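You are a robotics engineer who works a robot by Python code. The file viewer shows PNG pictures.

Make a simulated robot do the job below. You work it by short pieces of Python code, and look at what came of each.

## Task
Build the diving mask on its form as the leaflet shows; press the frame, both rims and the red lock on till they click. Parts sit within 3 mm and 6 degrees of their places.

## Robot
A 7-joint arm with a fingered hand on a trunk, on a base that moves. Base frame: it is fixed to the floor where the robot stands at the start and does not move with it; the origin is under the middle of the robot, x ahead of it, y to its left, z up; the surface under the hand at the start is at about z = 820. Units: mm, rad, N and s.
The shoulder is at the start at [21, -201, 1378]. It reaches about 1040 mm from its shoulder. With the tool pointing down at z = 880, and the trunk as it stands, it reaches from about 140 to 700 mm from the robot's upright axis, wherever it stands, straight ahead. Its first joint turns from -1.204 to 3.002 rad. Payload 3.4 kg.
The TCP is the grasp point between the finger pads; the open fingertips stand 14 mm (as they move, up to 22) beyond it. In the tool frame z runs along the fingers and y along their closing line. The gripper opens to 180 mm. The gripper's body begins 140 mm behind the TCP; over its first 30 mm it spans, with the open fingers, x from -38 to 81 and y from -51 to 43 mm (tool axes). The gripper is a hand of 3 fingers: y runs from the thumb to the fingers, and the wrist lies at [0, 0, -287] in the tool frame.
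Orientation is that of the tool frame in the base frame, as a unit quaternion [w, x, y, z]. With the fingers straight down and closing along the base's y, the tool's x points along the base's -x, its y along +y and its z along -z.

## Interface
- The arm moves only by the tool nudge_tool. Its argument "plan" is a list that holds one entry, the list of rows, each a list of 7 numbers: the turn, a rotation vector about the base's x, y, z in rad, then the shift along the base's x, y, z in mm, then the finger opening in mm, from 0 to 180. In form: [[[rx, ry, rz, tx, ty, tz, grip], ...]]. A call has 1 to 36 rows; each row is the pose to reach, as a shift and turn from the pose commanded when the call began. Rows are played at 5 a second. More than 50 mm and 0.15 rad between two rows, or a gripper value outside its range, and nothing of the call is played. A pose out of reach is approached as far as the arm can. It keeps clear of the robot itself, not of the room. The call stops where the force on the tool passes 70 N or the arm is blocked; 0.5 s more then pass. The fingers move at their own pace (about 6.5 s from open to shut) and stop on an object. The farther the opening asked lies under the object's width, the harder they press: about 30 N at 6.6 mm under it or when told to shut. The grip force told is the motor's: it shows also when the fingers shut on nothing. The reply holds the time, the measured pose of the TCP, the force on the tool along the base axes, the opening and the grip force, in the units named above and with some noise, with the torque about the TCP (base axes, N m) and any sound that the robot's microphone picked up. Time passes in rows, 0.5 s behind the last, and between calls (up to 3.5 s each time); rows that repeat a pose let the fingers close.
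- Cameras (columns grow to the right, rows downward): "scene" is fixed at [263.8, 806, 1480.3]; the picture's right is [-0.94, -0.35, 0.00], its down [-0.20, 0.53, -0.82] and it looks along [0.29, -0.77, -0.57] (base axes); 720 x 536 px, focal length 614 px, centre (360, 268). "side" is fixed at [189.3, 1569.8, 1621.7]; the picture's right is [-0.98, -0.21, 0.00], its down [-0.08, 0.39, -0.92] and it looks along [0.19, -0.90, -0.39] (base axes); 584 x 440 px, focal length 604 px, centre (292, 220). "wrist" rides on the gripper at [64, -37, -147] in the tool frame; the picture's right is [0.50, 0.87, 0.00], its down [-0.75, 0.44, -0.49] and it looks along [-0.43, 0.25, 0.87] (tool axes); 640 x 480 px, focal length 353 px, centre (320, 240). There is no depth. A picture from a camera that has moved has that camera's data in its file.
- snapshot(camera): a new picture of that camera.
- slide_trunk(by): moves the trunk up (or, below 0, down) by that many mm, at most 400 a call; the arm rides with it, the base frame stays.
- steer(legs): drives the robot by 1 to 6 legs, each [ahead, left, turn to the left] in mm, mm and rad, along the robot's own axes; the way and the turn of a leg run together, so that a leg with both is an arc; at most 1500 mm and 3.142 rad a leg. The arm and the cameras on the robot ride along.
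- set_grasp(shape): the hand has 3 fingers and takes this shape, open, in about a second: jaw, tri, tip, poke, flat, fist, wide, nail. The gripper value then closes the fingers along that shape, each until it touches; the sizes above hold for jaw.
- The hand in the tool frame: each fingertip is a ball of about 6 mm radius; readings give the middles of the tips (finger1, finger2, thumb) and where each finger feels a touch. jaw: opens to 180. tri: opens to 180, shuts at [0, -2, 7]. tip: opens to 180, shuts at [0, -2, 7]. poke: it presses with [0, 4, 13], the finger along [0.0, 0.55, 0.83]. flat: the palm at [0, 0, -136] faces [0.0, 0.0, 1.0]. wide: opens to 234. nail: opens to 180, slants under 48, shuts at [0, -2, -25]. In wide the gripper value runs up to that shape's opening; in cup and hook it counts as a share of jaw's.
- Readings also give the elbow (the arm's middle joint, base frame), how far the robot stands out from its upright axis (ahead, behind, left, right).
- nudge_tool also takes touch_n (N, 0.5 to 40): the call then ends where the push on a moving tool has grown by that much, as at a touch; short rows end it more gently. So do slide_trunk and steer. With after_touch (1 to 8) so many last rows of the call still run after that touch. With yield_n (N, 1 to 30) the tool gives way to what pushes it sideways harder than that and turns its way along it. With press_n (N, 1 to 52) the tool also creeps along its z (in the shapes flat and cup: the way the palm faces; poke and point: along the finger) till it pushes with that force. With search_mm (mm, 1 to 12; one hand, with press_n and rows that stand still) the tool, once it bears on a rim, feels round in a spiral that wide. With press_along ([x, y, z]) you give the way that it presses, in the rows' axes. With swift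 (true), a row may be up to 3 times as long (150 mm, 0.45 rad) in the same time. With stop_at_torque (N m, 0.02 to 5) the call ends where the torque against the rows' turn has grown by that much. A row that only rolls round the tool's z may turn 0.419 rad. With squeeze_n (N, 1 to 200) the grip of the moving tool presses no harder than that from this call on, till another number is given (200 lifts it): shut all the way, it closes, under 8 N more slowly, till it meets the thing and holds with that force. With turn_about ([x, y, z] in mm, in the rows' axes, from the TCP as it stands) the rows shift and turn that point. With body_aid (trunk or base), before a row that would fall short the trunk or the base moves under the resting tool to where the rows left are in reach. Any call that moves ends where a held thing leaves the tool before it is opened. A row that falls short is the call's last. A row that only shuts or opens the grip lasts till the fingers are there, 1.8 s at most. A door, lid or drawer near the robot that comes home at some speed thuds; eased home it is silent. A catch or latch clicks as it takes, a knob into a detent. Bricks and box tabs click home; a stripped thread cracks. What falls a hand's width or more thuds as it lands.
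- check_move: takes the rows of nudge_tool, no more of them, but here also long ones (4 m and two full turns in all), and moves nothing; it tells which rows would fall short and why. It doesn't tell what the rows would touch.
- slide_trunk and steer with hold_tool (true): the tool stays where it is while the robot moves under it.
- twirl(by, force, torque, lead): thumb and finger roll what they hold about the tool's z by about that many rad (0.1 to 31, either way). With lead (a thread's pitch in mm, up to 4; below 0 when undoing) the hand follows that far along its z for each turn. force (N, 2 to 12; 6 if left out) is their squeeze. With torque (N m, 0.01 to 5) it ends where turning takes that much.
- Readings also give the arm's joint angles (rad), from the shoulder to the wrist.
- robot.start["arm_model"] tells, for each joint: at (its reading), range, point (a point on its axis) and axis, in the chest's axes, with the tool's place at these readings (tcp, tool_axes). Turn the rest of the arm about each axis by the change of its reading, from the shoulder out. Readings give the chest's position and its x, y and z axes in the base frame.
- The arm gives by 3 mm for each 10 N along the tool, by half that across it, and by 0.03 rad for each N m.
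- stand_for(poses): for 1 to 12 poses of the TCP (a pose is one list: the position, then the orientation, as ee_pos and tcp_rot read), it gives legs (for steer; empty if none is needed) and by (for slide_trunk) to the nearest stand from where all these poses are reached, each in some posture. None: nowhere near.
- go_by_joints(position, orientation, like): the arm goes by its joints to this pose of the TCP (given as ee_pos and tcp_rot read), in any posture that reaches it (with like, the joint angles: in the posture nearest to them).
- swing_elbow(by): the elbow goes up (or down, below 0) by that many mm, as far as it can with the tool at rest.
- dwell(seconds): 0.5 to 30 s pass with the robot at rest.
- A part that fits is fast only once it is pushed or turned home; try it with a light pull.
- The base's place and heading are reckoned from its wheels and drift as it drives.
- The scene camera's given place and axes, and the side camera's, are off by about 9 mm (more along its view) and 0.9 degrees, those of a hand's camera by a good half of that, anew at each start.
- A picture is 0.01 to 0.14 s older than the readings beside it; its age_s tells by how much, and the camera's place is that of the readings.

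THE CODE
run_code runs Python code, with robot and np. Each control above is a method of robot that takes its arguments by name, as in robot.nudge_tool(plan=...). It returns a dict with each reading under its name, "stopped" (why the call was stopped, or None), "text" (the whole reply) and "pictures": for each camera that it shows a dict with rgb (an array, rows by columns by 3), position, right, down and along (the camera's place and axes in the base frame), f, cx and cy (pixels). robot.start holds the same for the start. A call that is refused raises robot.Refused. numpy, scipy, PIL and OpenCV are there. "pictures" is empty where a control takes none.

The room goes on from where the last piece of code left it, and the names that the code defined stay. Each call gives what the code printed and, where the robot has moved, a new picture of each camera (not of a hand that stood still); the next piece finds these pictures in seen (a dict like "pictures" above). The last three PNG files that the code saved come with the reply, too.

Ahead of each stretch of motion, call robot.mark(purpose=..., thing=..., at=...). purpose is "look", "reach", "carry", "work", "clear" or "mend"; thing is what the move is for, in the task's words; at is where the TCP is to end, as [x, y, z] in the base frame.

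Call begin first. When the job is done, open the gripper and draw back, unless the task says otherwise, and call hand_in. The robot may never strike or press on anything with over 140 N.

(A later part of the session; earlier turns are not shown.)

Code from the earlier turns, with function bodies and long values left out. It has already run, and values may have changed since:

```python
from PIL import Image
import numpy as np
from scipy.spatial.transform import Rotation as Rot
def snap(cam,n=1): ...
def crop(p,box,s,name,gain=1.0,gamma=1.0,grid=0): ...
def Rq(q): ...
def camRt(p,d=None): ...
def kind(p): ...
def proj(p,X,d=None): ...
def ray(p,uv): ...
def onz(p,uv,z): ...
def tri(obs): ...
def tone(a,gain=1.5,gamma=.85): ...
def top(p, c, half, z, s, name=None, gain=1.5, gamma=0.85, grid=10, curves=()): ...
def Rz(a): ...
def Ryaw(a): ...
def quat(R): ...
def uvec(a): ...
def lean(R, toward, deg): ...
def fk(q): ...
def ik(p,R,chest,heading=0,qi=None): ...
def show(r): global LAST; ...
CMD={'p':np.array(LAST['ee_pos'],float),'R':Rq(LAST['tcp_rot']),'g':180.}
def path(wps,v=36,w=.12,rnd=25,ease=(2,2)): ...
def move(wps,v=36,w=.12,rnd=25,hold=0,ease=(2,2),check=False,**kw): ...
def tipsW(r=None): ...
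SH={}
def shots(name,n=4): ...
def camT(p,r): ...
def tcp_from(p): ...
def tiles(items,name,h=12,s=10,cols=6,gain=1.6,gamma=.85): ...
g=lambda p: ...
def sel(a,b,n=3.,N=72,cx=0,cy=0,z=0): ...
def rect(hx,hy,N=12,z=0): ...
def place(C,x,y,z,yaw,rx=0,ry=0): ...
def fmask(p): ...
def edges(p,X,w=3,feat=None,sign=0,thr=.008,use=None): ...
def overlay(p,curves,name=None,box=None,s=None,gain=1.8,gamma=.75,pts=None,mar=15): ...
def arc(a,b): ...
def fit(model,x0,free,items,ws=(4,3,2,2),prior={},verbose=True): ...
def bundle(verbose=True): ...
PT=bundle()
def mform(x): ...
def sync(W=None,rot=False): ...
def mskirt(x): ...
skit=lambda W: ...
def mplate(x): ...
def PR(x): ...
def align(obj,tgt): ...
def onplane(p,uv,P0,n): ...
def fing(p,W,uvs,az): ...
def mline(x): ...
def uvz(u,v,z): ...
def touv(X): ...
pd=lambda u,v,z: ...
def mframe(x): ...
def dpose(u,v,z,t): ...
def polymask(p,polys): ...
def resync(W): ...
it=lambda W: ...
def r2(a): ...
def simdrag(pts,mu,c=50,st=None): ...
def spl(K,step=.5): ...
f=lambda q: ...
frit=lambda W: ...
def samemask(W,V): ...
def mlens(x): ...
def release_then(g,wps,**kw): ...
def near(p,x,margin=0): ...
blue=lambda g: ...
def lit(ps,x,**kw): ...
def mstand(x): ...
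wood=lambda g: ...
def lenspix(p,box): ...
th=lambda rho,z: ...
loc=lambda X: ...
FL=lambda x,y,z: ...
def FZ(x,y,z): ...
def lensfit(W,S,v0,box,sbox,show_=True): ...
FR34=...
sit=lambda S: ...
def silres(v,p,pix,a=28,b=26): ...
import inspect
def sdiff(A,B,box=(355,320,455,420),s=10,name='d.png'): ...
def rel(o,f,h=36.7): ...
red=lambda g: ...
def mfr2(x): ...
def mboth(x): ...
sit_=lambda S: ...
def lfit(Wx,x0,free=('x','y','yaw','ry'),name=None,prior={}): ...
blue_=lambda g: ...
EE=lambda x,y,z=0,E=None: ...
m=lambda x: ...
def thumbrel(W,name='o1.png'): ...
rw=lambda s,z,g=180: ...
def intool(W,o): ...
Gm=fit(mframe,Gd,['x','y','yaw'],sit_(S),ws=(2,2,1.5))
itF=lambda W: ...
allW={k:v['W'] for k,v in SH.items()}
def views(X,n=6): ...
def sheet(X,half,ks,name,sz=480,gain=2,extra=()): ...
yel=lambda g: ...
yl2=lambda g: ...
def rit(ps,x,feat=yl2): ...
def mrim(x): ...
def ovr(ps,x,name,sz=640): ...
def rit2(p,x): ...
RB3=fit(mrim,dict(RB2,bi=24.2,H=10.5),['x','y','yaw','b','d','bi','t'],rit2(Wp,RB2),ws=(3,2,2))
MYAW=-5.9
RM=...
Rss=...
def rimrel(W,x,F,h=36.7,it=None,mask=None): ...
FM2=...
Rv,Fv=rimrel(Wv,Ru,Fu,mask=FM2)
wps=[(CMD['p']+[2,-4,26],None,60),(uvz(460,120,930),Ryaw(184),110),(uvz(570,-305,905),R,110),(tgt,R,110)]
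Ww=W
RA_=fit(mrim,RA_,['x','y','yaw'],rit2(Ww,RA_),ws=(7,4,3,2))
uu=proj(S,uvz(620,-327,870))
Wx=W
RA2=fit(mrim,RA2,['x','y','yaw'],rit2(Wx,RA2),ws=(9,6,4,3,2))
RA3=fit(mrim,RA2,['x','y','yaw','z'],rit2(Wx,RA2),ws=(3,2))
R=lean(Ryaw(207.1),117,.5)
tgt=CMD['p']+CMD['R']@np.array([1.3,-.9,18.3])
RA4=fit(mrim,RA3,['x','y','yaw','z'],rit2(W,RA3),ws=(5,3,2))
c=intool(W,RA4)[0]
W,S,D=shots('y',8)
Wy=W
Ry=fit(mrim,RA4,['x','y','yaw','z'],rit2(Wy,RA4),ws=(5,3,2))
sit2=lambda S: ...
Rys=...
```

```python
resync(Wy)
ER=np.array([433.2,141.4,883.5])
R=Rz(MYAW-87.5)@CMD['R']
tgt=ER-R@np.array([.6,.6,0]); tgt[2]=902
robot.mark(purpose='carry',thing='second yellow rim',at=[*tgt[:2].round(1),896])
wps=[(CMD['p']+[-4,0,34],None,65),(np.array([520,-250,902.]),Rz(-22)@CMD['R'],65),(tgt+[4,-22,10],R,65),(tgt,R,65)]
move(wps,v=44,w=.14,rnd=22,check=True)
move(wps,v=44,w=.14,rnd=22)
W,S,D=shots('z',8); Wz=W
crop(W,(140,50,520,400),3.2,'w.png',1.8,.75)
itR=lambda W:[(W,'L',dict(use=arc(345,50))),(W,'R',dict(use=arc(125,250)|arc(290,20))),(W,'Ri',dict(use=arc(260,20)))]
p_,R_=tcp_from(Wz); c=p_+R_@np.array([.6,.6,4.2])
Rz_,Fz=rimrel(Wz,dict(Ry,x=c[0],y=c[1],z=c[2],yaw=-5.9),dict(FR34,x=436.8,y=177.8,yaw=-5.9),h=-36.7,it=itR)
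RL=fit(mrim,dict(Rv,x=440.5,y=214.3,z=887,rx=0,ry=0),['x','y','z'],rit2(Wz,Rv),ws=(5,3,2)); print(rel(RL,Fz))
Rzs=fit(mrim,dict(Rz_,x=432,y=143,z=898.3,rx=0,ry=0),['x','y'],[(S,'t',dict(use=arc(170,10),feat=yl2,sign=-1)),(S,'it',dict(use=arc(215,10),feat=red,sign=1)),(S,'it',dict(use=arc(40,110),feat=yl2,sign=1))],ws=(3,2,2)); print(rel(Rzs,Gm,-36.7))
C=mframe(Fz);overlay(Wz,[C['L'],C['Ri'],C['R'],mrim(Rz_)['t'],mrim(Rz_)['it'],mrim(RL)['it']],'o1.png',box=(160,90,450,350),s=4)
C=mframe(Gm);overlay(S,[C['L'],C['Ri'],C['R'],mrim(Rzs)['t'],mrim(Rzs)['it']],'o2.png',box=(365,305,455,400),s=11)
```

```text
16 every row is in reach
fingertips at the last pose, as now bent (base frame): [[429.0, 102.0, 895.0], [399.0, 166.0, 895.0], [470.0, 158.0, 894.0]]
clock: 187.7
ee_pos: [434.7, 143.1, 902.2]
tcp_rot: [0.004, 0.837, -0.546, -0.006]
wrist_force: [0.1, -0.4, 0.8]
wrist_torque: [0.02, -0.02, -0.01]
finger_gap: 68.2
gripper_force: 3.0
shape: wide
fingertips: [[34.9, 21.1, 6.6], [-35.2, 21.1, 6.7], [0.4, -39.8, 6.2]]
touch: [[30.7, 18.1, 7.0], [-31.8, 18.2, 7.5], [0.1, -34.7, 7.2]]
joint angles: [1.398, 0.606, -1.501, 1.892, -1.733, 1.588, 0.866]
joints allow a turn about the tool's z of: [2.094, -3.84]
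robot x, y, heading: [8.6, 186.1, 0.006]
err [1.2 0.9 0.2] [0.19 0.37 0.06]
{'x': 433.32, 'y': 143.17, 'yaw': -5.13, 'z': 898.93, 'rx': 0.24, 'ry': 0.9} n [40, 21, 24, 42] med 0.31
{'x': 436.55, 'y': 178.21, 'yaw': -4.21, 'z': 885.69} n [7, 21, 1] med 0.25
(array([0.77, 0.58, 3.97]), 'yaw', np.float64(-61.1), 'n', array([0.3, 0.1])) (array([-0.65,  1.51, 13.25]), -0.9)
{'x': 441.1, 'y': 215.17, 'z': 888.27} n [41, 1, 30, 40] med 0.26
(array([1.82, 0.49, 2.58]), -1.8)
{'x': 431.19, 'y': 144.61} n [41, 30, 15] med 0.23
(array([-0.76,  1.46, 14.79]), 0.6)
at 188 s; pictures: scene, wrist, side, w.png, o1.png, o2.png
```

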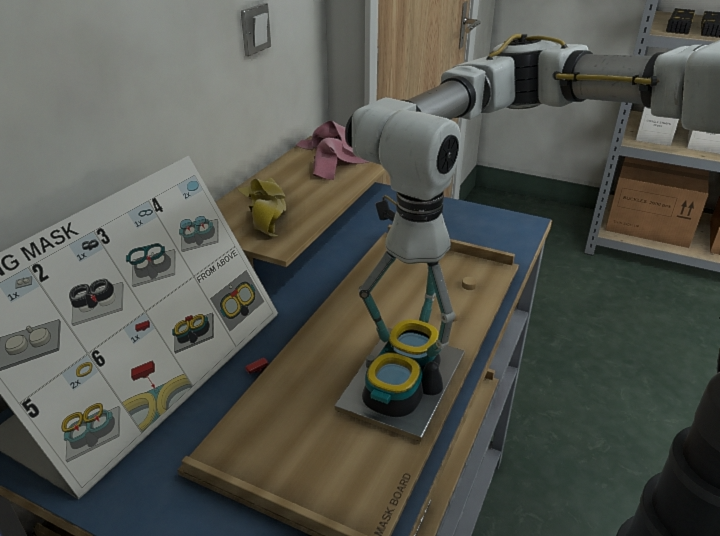

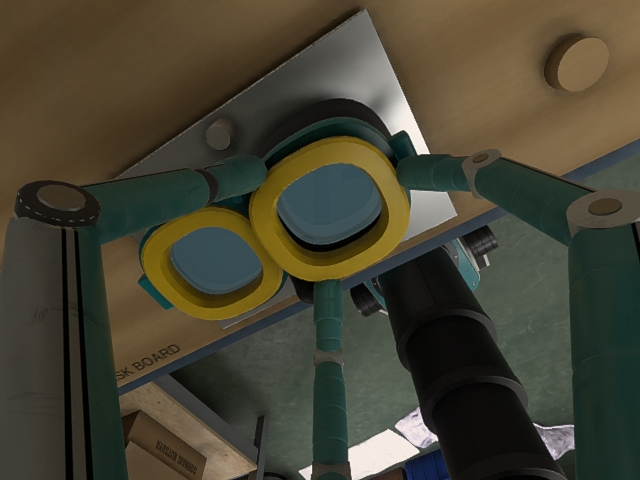

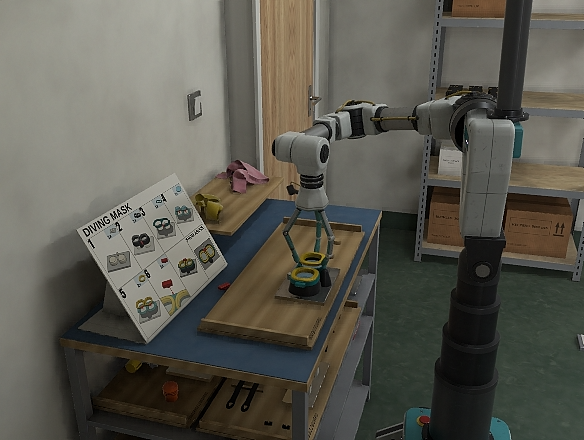

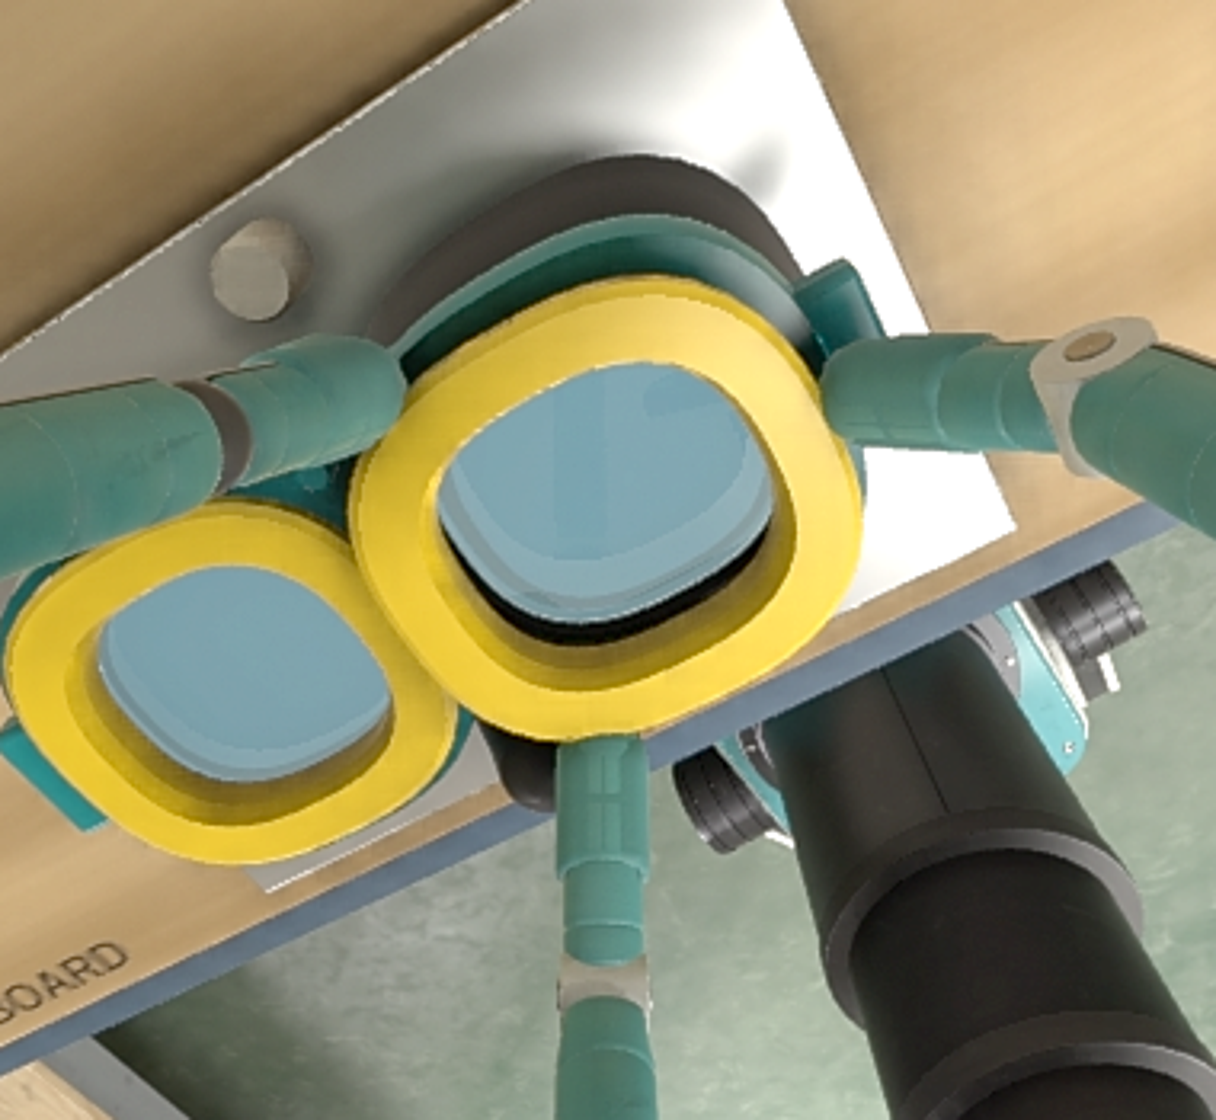

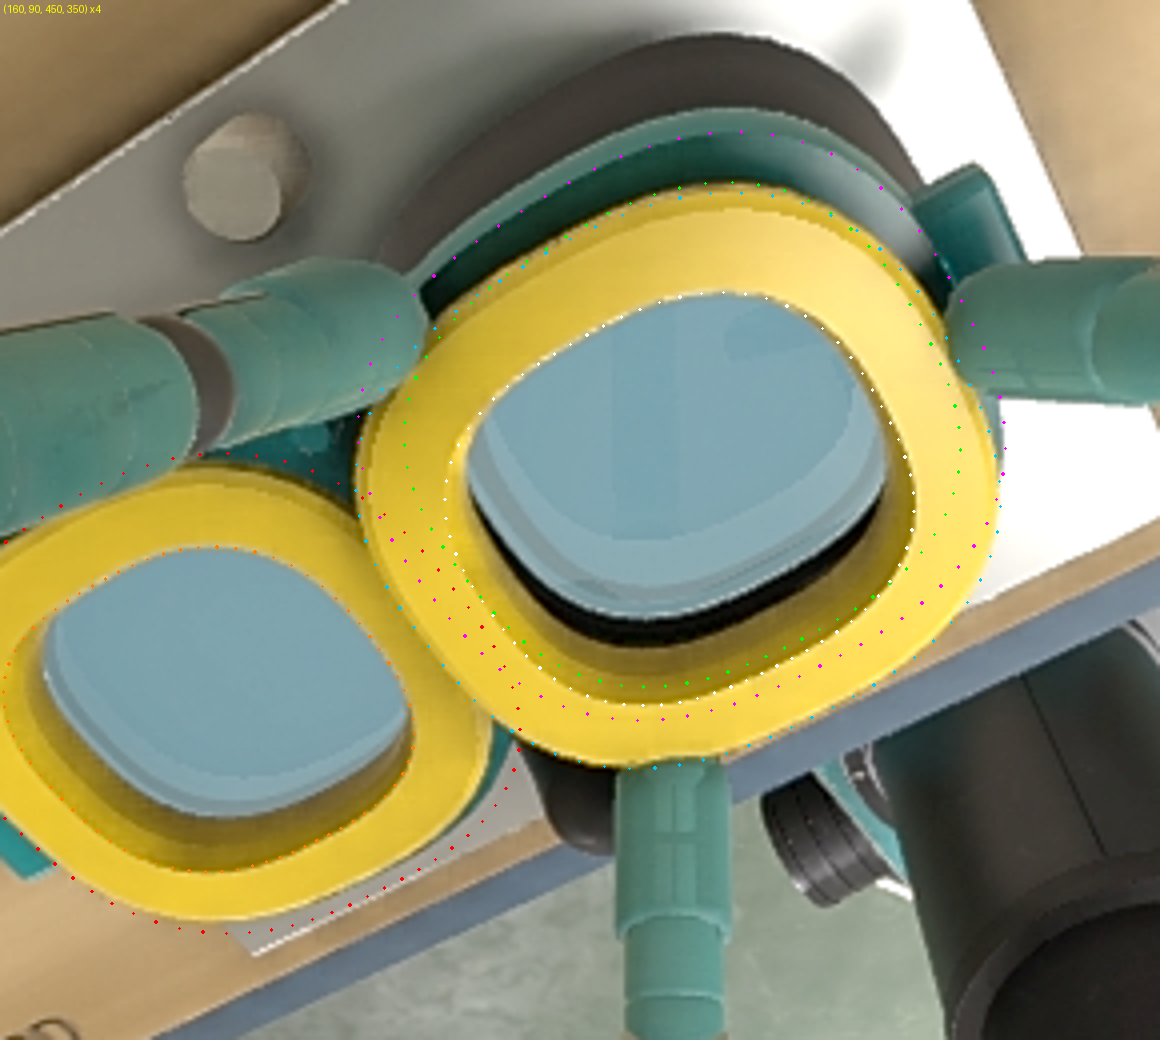

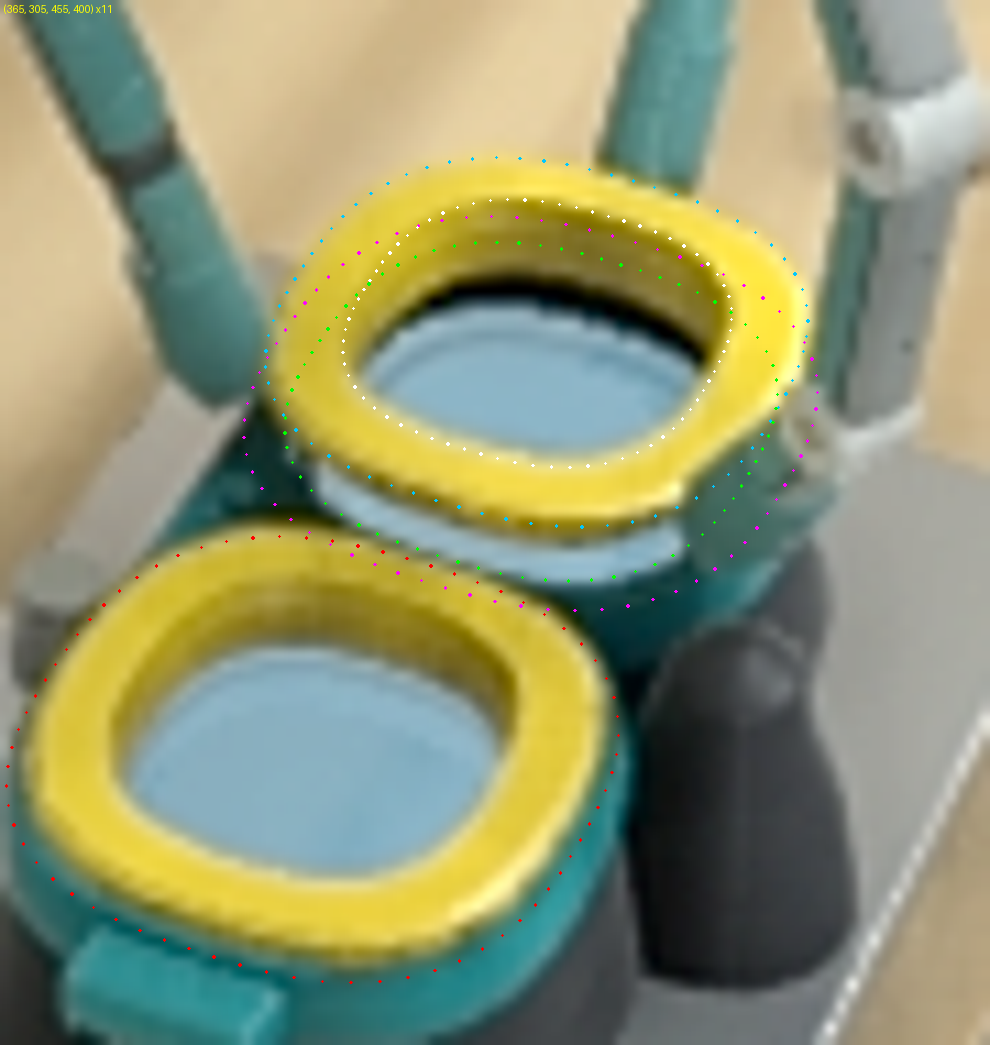

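```python
d=Rz(MYAW)@np.array([.5,-1.7,0])
R=Rot.from_rotvec(np.radians([-.2,-.5,-.7])).as_matrix()@CMD['R']
robot.mark(purpose='carry',thing='second yellow rim',at=(CMD['p']+d+[0,0,-6]).round(1).tolist())
move([(CMD['p']+d+[0,0,-1.5],R,65),(CMD['p']+d+[0,0,-5.6],R,65)],v=2.4,rnd=1,ease=(0,1))
W,S,D=shots('aa',8)
def tworims(W,x,mask):
    polymask(W,mask); x=fit(mrim,dict(x,rx=0,ry=0),['x','y','yaw','z'],rit2(W,x),ws=(6,4,3),verbose=False); x=fit(mrim,x,['x','y','yaw','z','rx','ry'],rit2(W,x),ws=(3,2))
    polymask(W,mask+[proj(W,mrim(x)['t']).tolist()])
    L=fit(mrim,RL,['x','y','z'],rit2(W,RL),ws=(6,4,3,2)); print(intool(W,x),rel(x,dict(L,yaw=MYAW),-73.4)); return x,L
Raa,_=tworims(W,dict(Rz_,y=141.5,z=893.3),RM)
Rzs=fit(mrim,dict(Rzs,y=143,z=892.3),['x','y'],[(S,'t',dict(use=arc(170,10),feat=yl2,sign=-1)),(S,'it',dict(use=arc(215,10),feat=red,sign=1)),(S,'it',dict(use=arc(40,110),feat=yl2,sign=1))],ws=(3,2,2)); print(rel(Rzs,Gm,-36.7))
crop(W,(110,50,520,400),3,'w.png',1.8,.75)
```

```text
clock: 189.2
ee_pos: [433.8, 140.8, 896.9]
tcp_rot: [0.004, 0.835, -0.55, -0.001]
wrist_force: [-0.4, -0.4, 0.1]
wrist_torque: [-0.01, -0.01, 0.0]
finger_gap: 68.2
gripper_force: 3.3
shape: wide
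fingertips: [[35.0, 20.0, 7.1], [-35.2, 21.1, 6.7], [0.4, -39.8, 6.2]]
touch: [[31.2, 17.9, 7.5], [-31.6, 18.4, 7.7], [0.2, -35.0, 6.8]]
joint angles: [1.391, 0.611, -1.506, 1.902, -1.752, 1.581, 0.88]
joints allow a turn about the tool's z of: [2.094, -3.84]
robot x, y, heading: [8.5, 186.2, 0.006]
err [-0.   0.4  0.5] [0.08 0.39 0.26]
{'x': 433.03, 'y': 140.44, 'yaw': -5.28, 'z': 892.88, 'rx': 0.22, 'ry': -0.59} n [42, 21, 24, 42] med 0.29
{'x': 440.89, 'y': 214.89, 'z': 887.19} n [41, 8, 30, 38] med 0.28
(array([0.83, 0.44, 3.77]), 'yaw', np.float64(-61.4), 'n', array([0.1, 0.9])) (array([-0.17, -1.47,  5.69]), 0.6)
{'x': 431.25, 'y': 141.39} n [41, 29, 15] med 0.25
(array([-0.37, -1.73,  8.79]), 0.6)
at 189 s; pictures: scene, wrist, side, w.png
```

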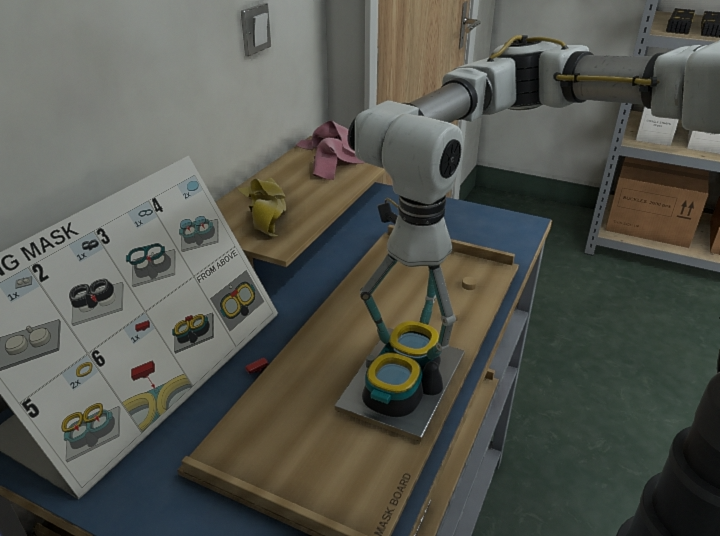

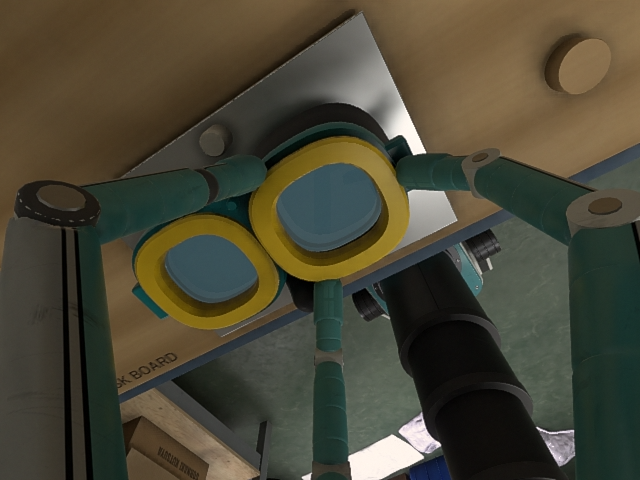

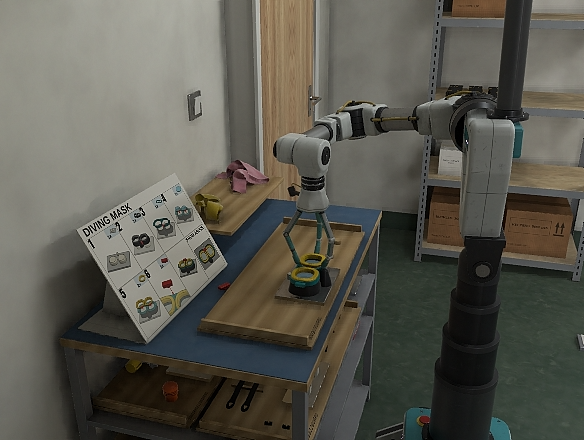

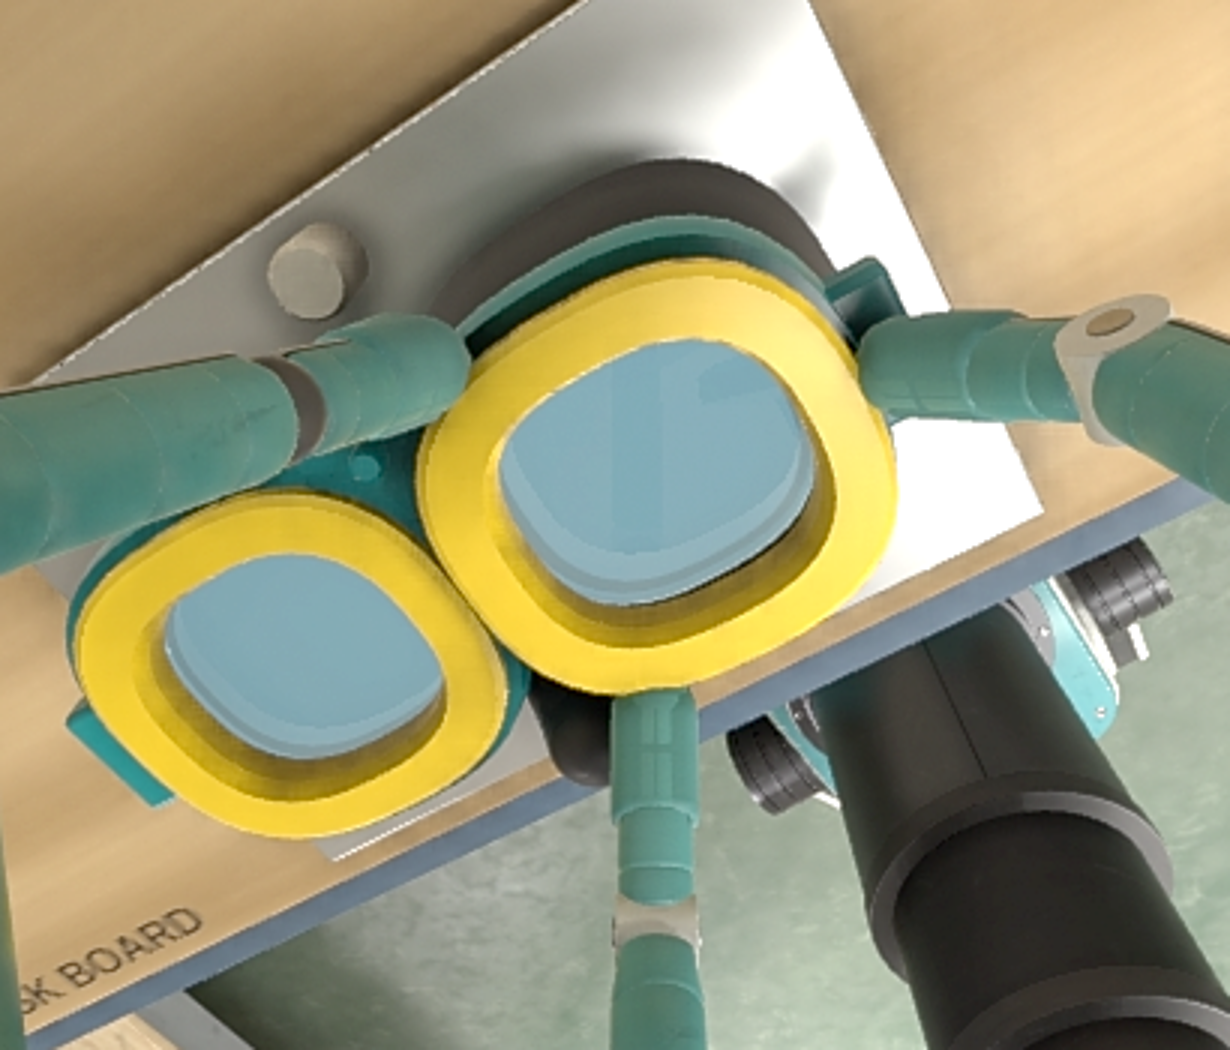

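```python
robot.mark(purpose='work',thing='second yellow rim',at=[434,141.5,901])
d=np.array([.3,.7,-.4])
rows=[[0,0,0,*d,65],[0,0,0,*d,76],[0,0,0,.3,.7,4,76],[0,0,0,0,.4,10,76],[0,0,0,0,.2,10.5,47],[0,0,0,0,.2,10.5,46.9]]
r=robot.nudge_tool(plan=[rows],squeeze_n=9); show(r); CMD['p']=CMD['p']+rows[-1][3:6]; CMD['g']=47
W,S,D=shots('ab',8)
Rab,Lab=tworims(W,dict(Raa,y=141.7,z=888.3),FM2)
q_,yw=rel(Rab,dict(Lab,yaw=MYAW),-73.4); c=intool(W,Rab)[0]
crop(W,(110,50,520,400),3,'w0.png',1.8,.75)
if np.hypot(*q_[:2])<1.5 and q_[2]<2.5 and np.hypot(Rab['rx'],Rab['ry'])<2 and LAST['finger_gap']<49:
    dd=CMD['R']@np.array([c[0],c[1],0]); z0=c[2]-17.3
    rows=[[0,0,0,dd[0],dd[1],z-z0,50] for z in(-1.5,-3.5,-5.5,-7.2,-8.8,-8.8)]
    r=robot.nudge_tool(plan=[rows]); show(r); CMD['p']=CMD['p']+rows[-1][3:6]; CMD['g']=50
    W,S,D=shots('ac',8); Rac,Lac=tworims(W,Rab,FM2)
    crop(W,(110,50,520,400),3,'w.png',1.8,.75); sdiff(SH['ab']['S'],S,box=(355,305,455,405))
```

```text
clock: 192.4
ee_pos: [432.8, 140.3, 906.7]
tcp_rot: [0.004, 0.835, -0.55, -0.001]
wrist_force: [-0.4, -0.7, 0.2]
wrist_torque: [0.0, 0.01, 0.01]
finger_gap: 46.1
gripper_force: 0.1
shape: wide
fingertips: [[25.2, 14.0, 6.8], [-25.2, 13.8, 6.8], [-0.2, -28.7, 6.7]]
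joint angles: [1.403, 0.611, -1.497, 1.909, -1.738, 1.595, 0.883]
joints allow a turn about the tool's z of: [2.094, -3.84]
robot x, y, heading: [8.5, 186.1, 0.006]
{'x': 433.18, 'y': 140.58, 'yaw': -6.42, 'z': 888.77, 'rx': -1.09, 'ry': 0.04} n [29, 20, 19, 32] med 0.22
{'x': 440.8, 'y': 214.08, 'z': 887.32} n [38, 5, 21, 41] med 0.3
(array([ 0.05, -0.98, 17.36]), 'yaw', np.float64(-60.3), 'n', array([-0.8, -0.2])) (array([-0.02, -0.49,  1.46]), -0.5)
clock: 193.9
ee_pos: [434.4, 140.9, 901.1]
tcp_rot: [0.002, 0.835, -0.55, -0.001]
wrist_force: [-1.5, 0.7, 10.5]
wrist_torque: [0.04, 0.03, -0.01]
finger_gap: 51.0
gripper_force: 0.1
shape: wide
fingertips: [[26.8, 15.8, 7.2], [-26.5, 15.8, 6.7], [0.0, -31.1, 6.9]]
touch: [[27.6, 15.9, 14.1], [-28.3, 15.0, 14.3], [-1.7, -33.1, 14.3]]
joint angles: [1.395, 0.613, -1.499, 1.901, -1.745, 1.585, 0.874]
joints allow a turn about the tool's z of: [2.094, -3.84]
robot x, y, heading: [8.6, 186.1, 0.006]
heard: snap
{'x': 433.52, 'y': 141.61, 'yaw': -6.41, 'z': 886.61, 'rx': -1.25, 'ry': 0.29} n [30, 19, 19, 30] med 0.22
{'x': 441.36, 'y': 214.71, 'z': 886.88} n [40, 4, 30, 39] med 0.35
(array([-0.54,  0.51, 14.03]), 'yaw', np.float64(-60.3), 'n', array([-1. , -0.7])) (array([-0.28, -0.12, -0.28]), -0.5)
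at 194 s; pictures: scene, wrist, side, w0.png, w.png, d.png
```

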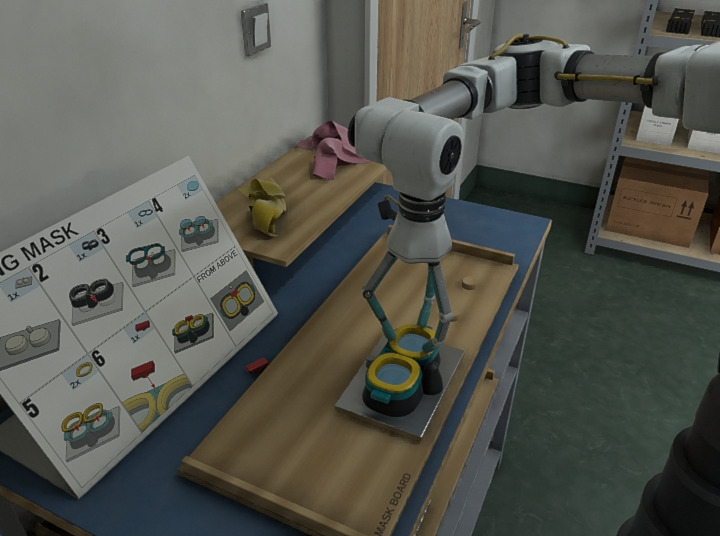

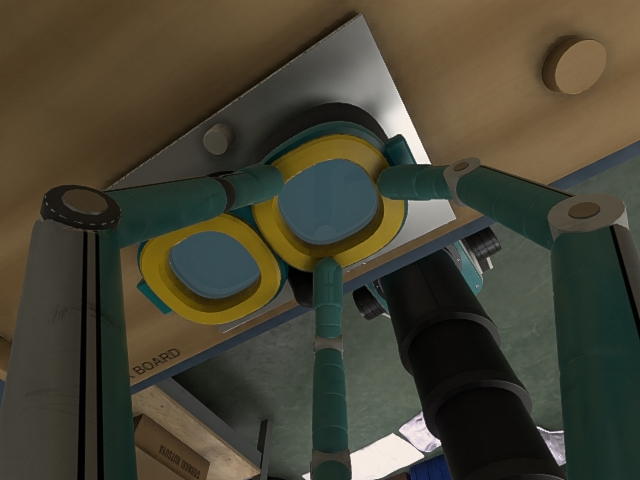

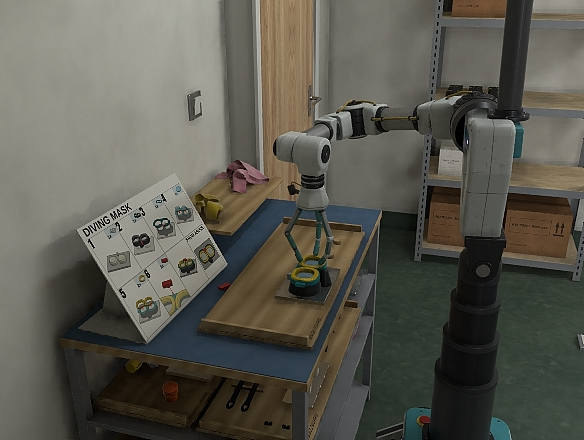

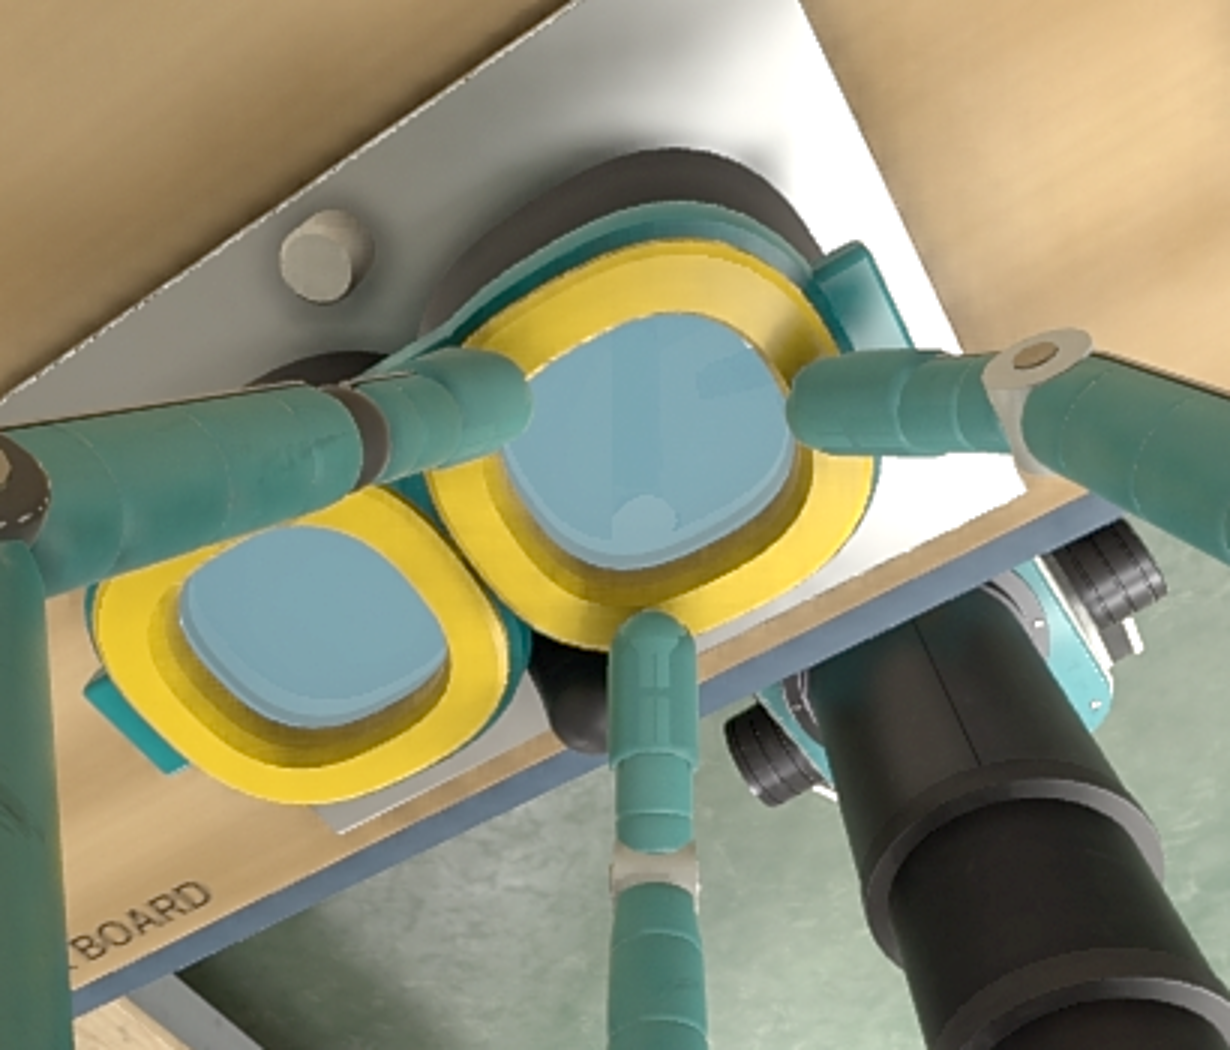

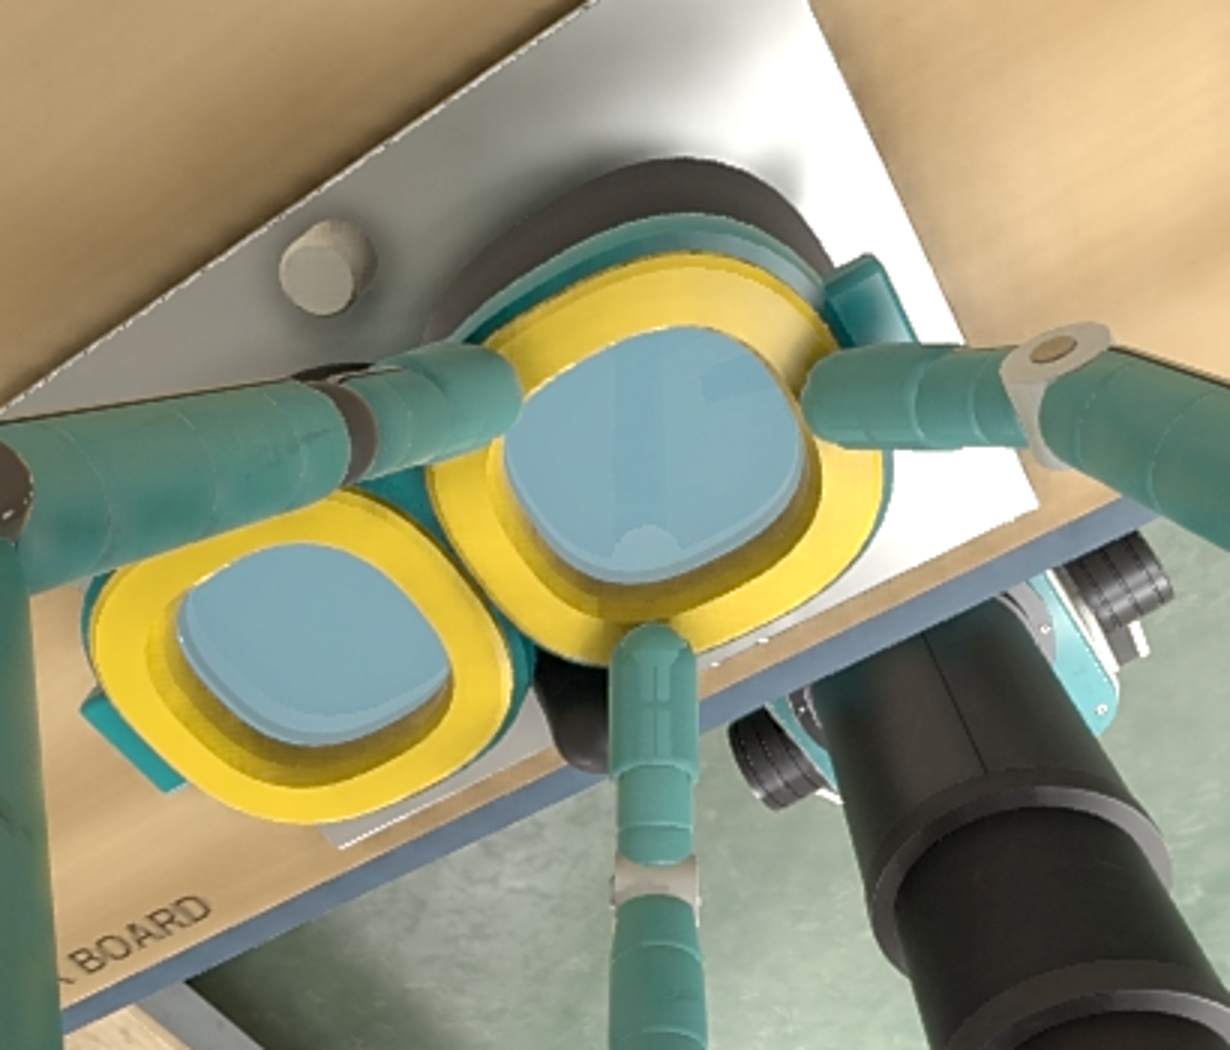

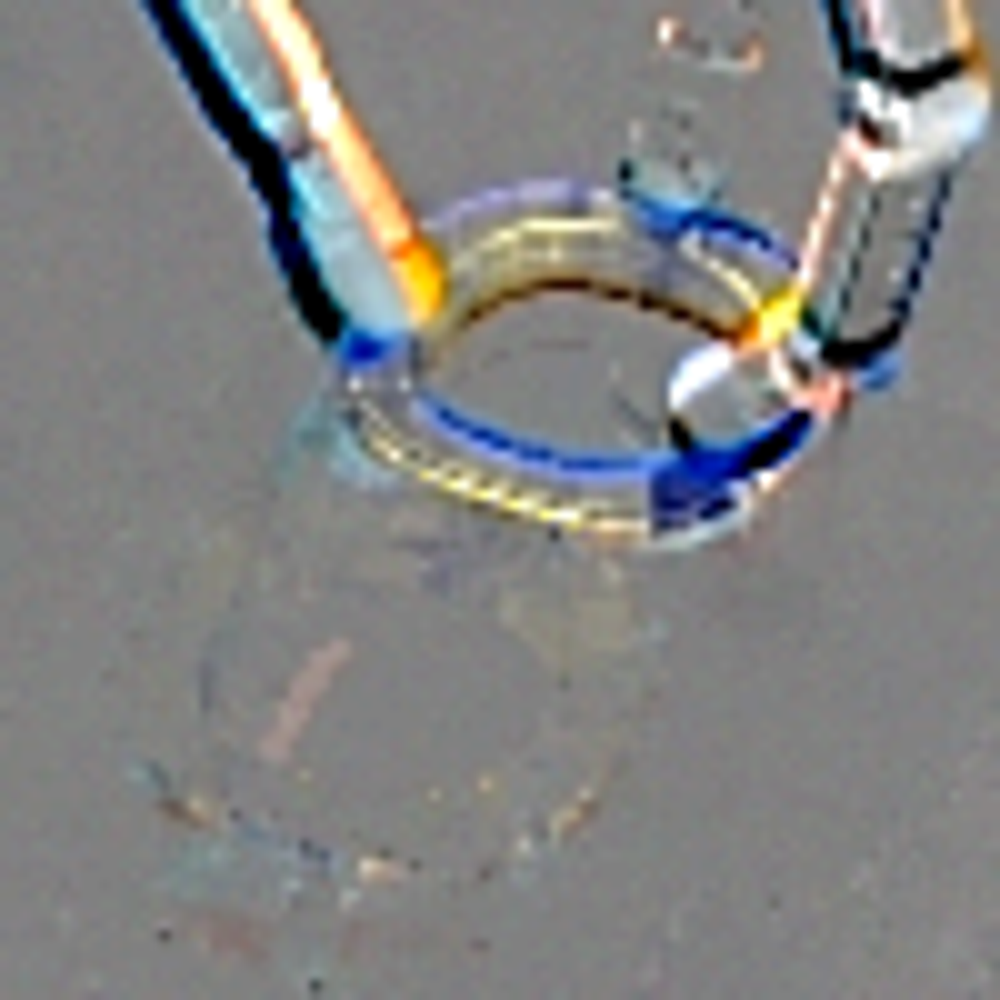

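```python
print({k:np.round(v,1) for k,v in PT.items()})
def mlock(x):
    f=lambda C:place(C,x['x'],x['y'],x['z'],x['yaw'],x.get('rx',0),x.get('ry',0))
    return dict(t=f(sel(x['a'],x['b'],10,z=-.3)),b=f(sel(x['a'],x['b'],10,z=-x['t'])))
redf=lambda g:(g[...,0]-g[...,1])/(g[...,0]+g[...,1]+.1)
def kit(ps,x): 
    o=[]
    for p in ps:
        n=near(p,dict(x,n=10)); o+=[(p,'t',dict(use=~n,feat=lambda g:g[...,0]-g[...,1],sign=-1)),(p,'t',dict(use=n,feat=lambda g:g.sum(-1),sign=-1)),(p,'b',dict(use=n,feat=redf,sign=-1))]
    return o
Sac=snap('scene',16)
K0=dict(x=658.5,y=217.5,z=831,yaw=-35,a=15,b=7.5,t=5.5)
pk=[allW['pass'],allW['W1'],Sac]
for p in pk: Kx=fit(mlock,K0,['x','y','yaw','a','b'],kit([p],K0),ws=(3,2,2,1.5))
K1=fit(mlock,K0,['x','y','z','yaw','a','b','t'],kit(pk,K0),ws=(3,2,2,1.5)); print(touv(PR(K1)[0]))
C=mlock(K1); ims=[overlay(p,list(C.values()),gain=1.8,mar=10) for p in pk]; ims=[a.resize((600,int(a.height*600/a.width))) for a in ims]
im=Image.new('RGB',(1800,max(a.height for a in ims)));[im.paste(a,(600*i,0)) for i,a in enumerate(ims)];im.save('K.png')
crop(Sac,(90,270,290,440),7,'leaf.png',1.5,.9)
Dac=snap('side',16); uu=proj(Dac,np.array([658,217,828.])); crop(Dac,(int(uu[0])-15,int(uu[1])-12,int(uu[0])+15,int(uu[1])+12),30,'d.png',2,.8)
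```

```text
{'shelfN': array([686.3,  48.6, 908.8]), 'shelfF': array([ 640.9, -457.2,  907.5]), 'rimA': array([ 614.7, -388.3,  828.2]), 'rimB': array([595. ,  45.9, 842.2]), 'leaf': array([689.3,  85.3, 825.1]), 'tabC': array([ 279.6, -421.7,  817.8]), 'boardFR': array([ 320.2, -200.7,  829.9]), 'lens1': array([395.2, -99.2, 844.9]), 'lens2': array([404. ,  -1.1, 844.5]), 'pl1': array([509. , 264.9, 842.7]), 'pl2': array([380.5, 277.6, 842.6]), 'pl3': array([363.1,  89.5, 842.6]), 'pl4': array([492.2,  77.9, 842.5]), 'peg': array([488.9, 172.2, 859.9]), 'bossR': array([430.7, 139.7, 866.1]), 'bossL': array([437.2, 214.3, 867.2]), 'lock': array([657.9, 217.8, 831. ]), 'leafTop': array([ 839.8,   56.8, 1083.4]), 'leafBot': array([753.4, 502.3, 826. ])}
{'x': 658.82, 'y': 219.11, 'yaw': -33.06, 'a': 16.7, 'b': 7.05} n [36, 36, 35] med 0.19
{'x': 658.39, 'y': 219.2, 'yaw': -34.03, 'a': 17.02, 'b': 7.26} n [37, 35, 35] med 0.22
{'x': 658.44, 'y': 217.03, 'yaw': -31.68, 'a': 16.32, 'b': 7.15} n [36, 36, 33] med 0.14
{'x': 657.92, 'y': 218.09, 'z': 832.2, 'yaw': -33.05, 'a': 16.43, 'b': 7.04, 't': 6.4} n [36, 36, 34, 37, 35, 35, 36, 36, 34] med 0.19
[635.4 276.8 832.2]
at 194 s; pictures: K.png, leaf.png, d.png
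```

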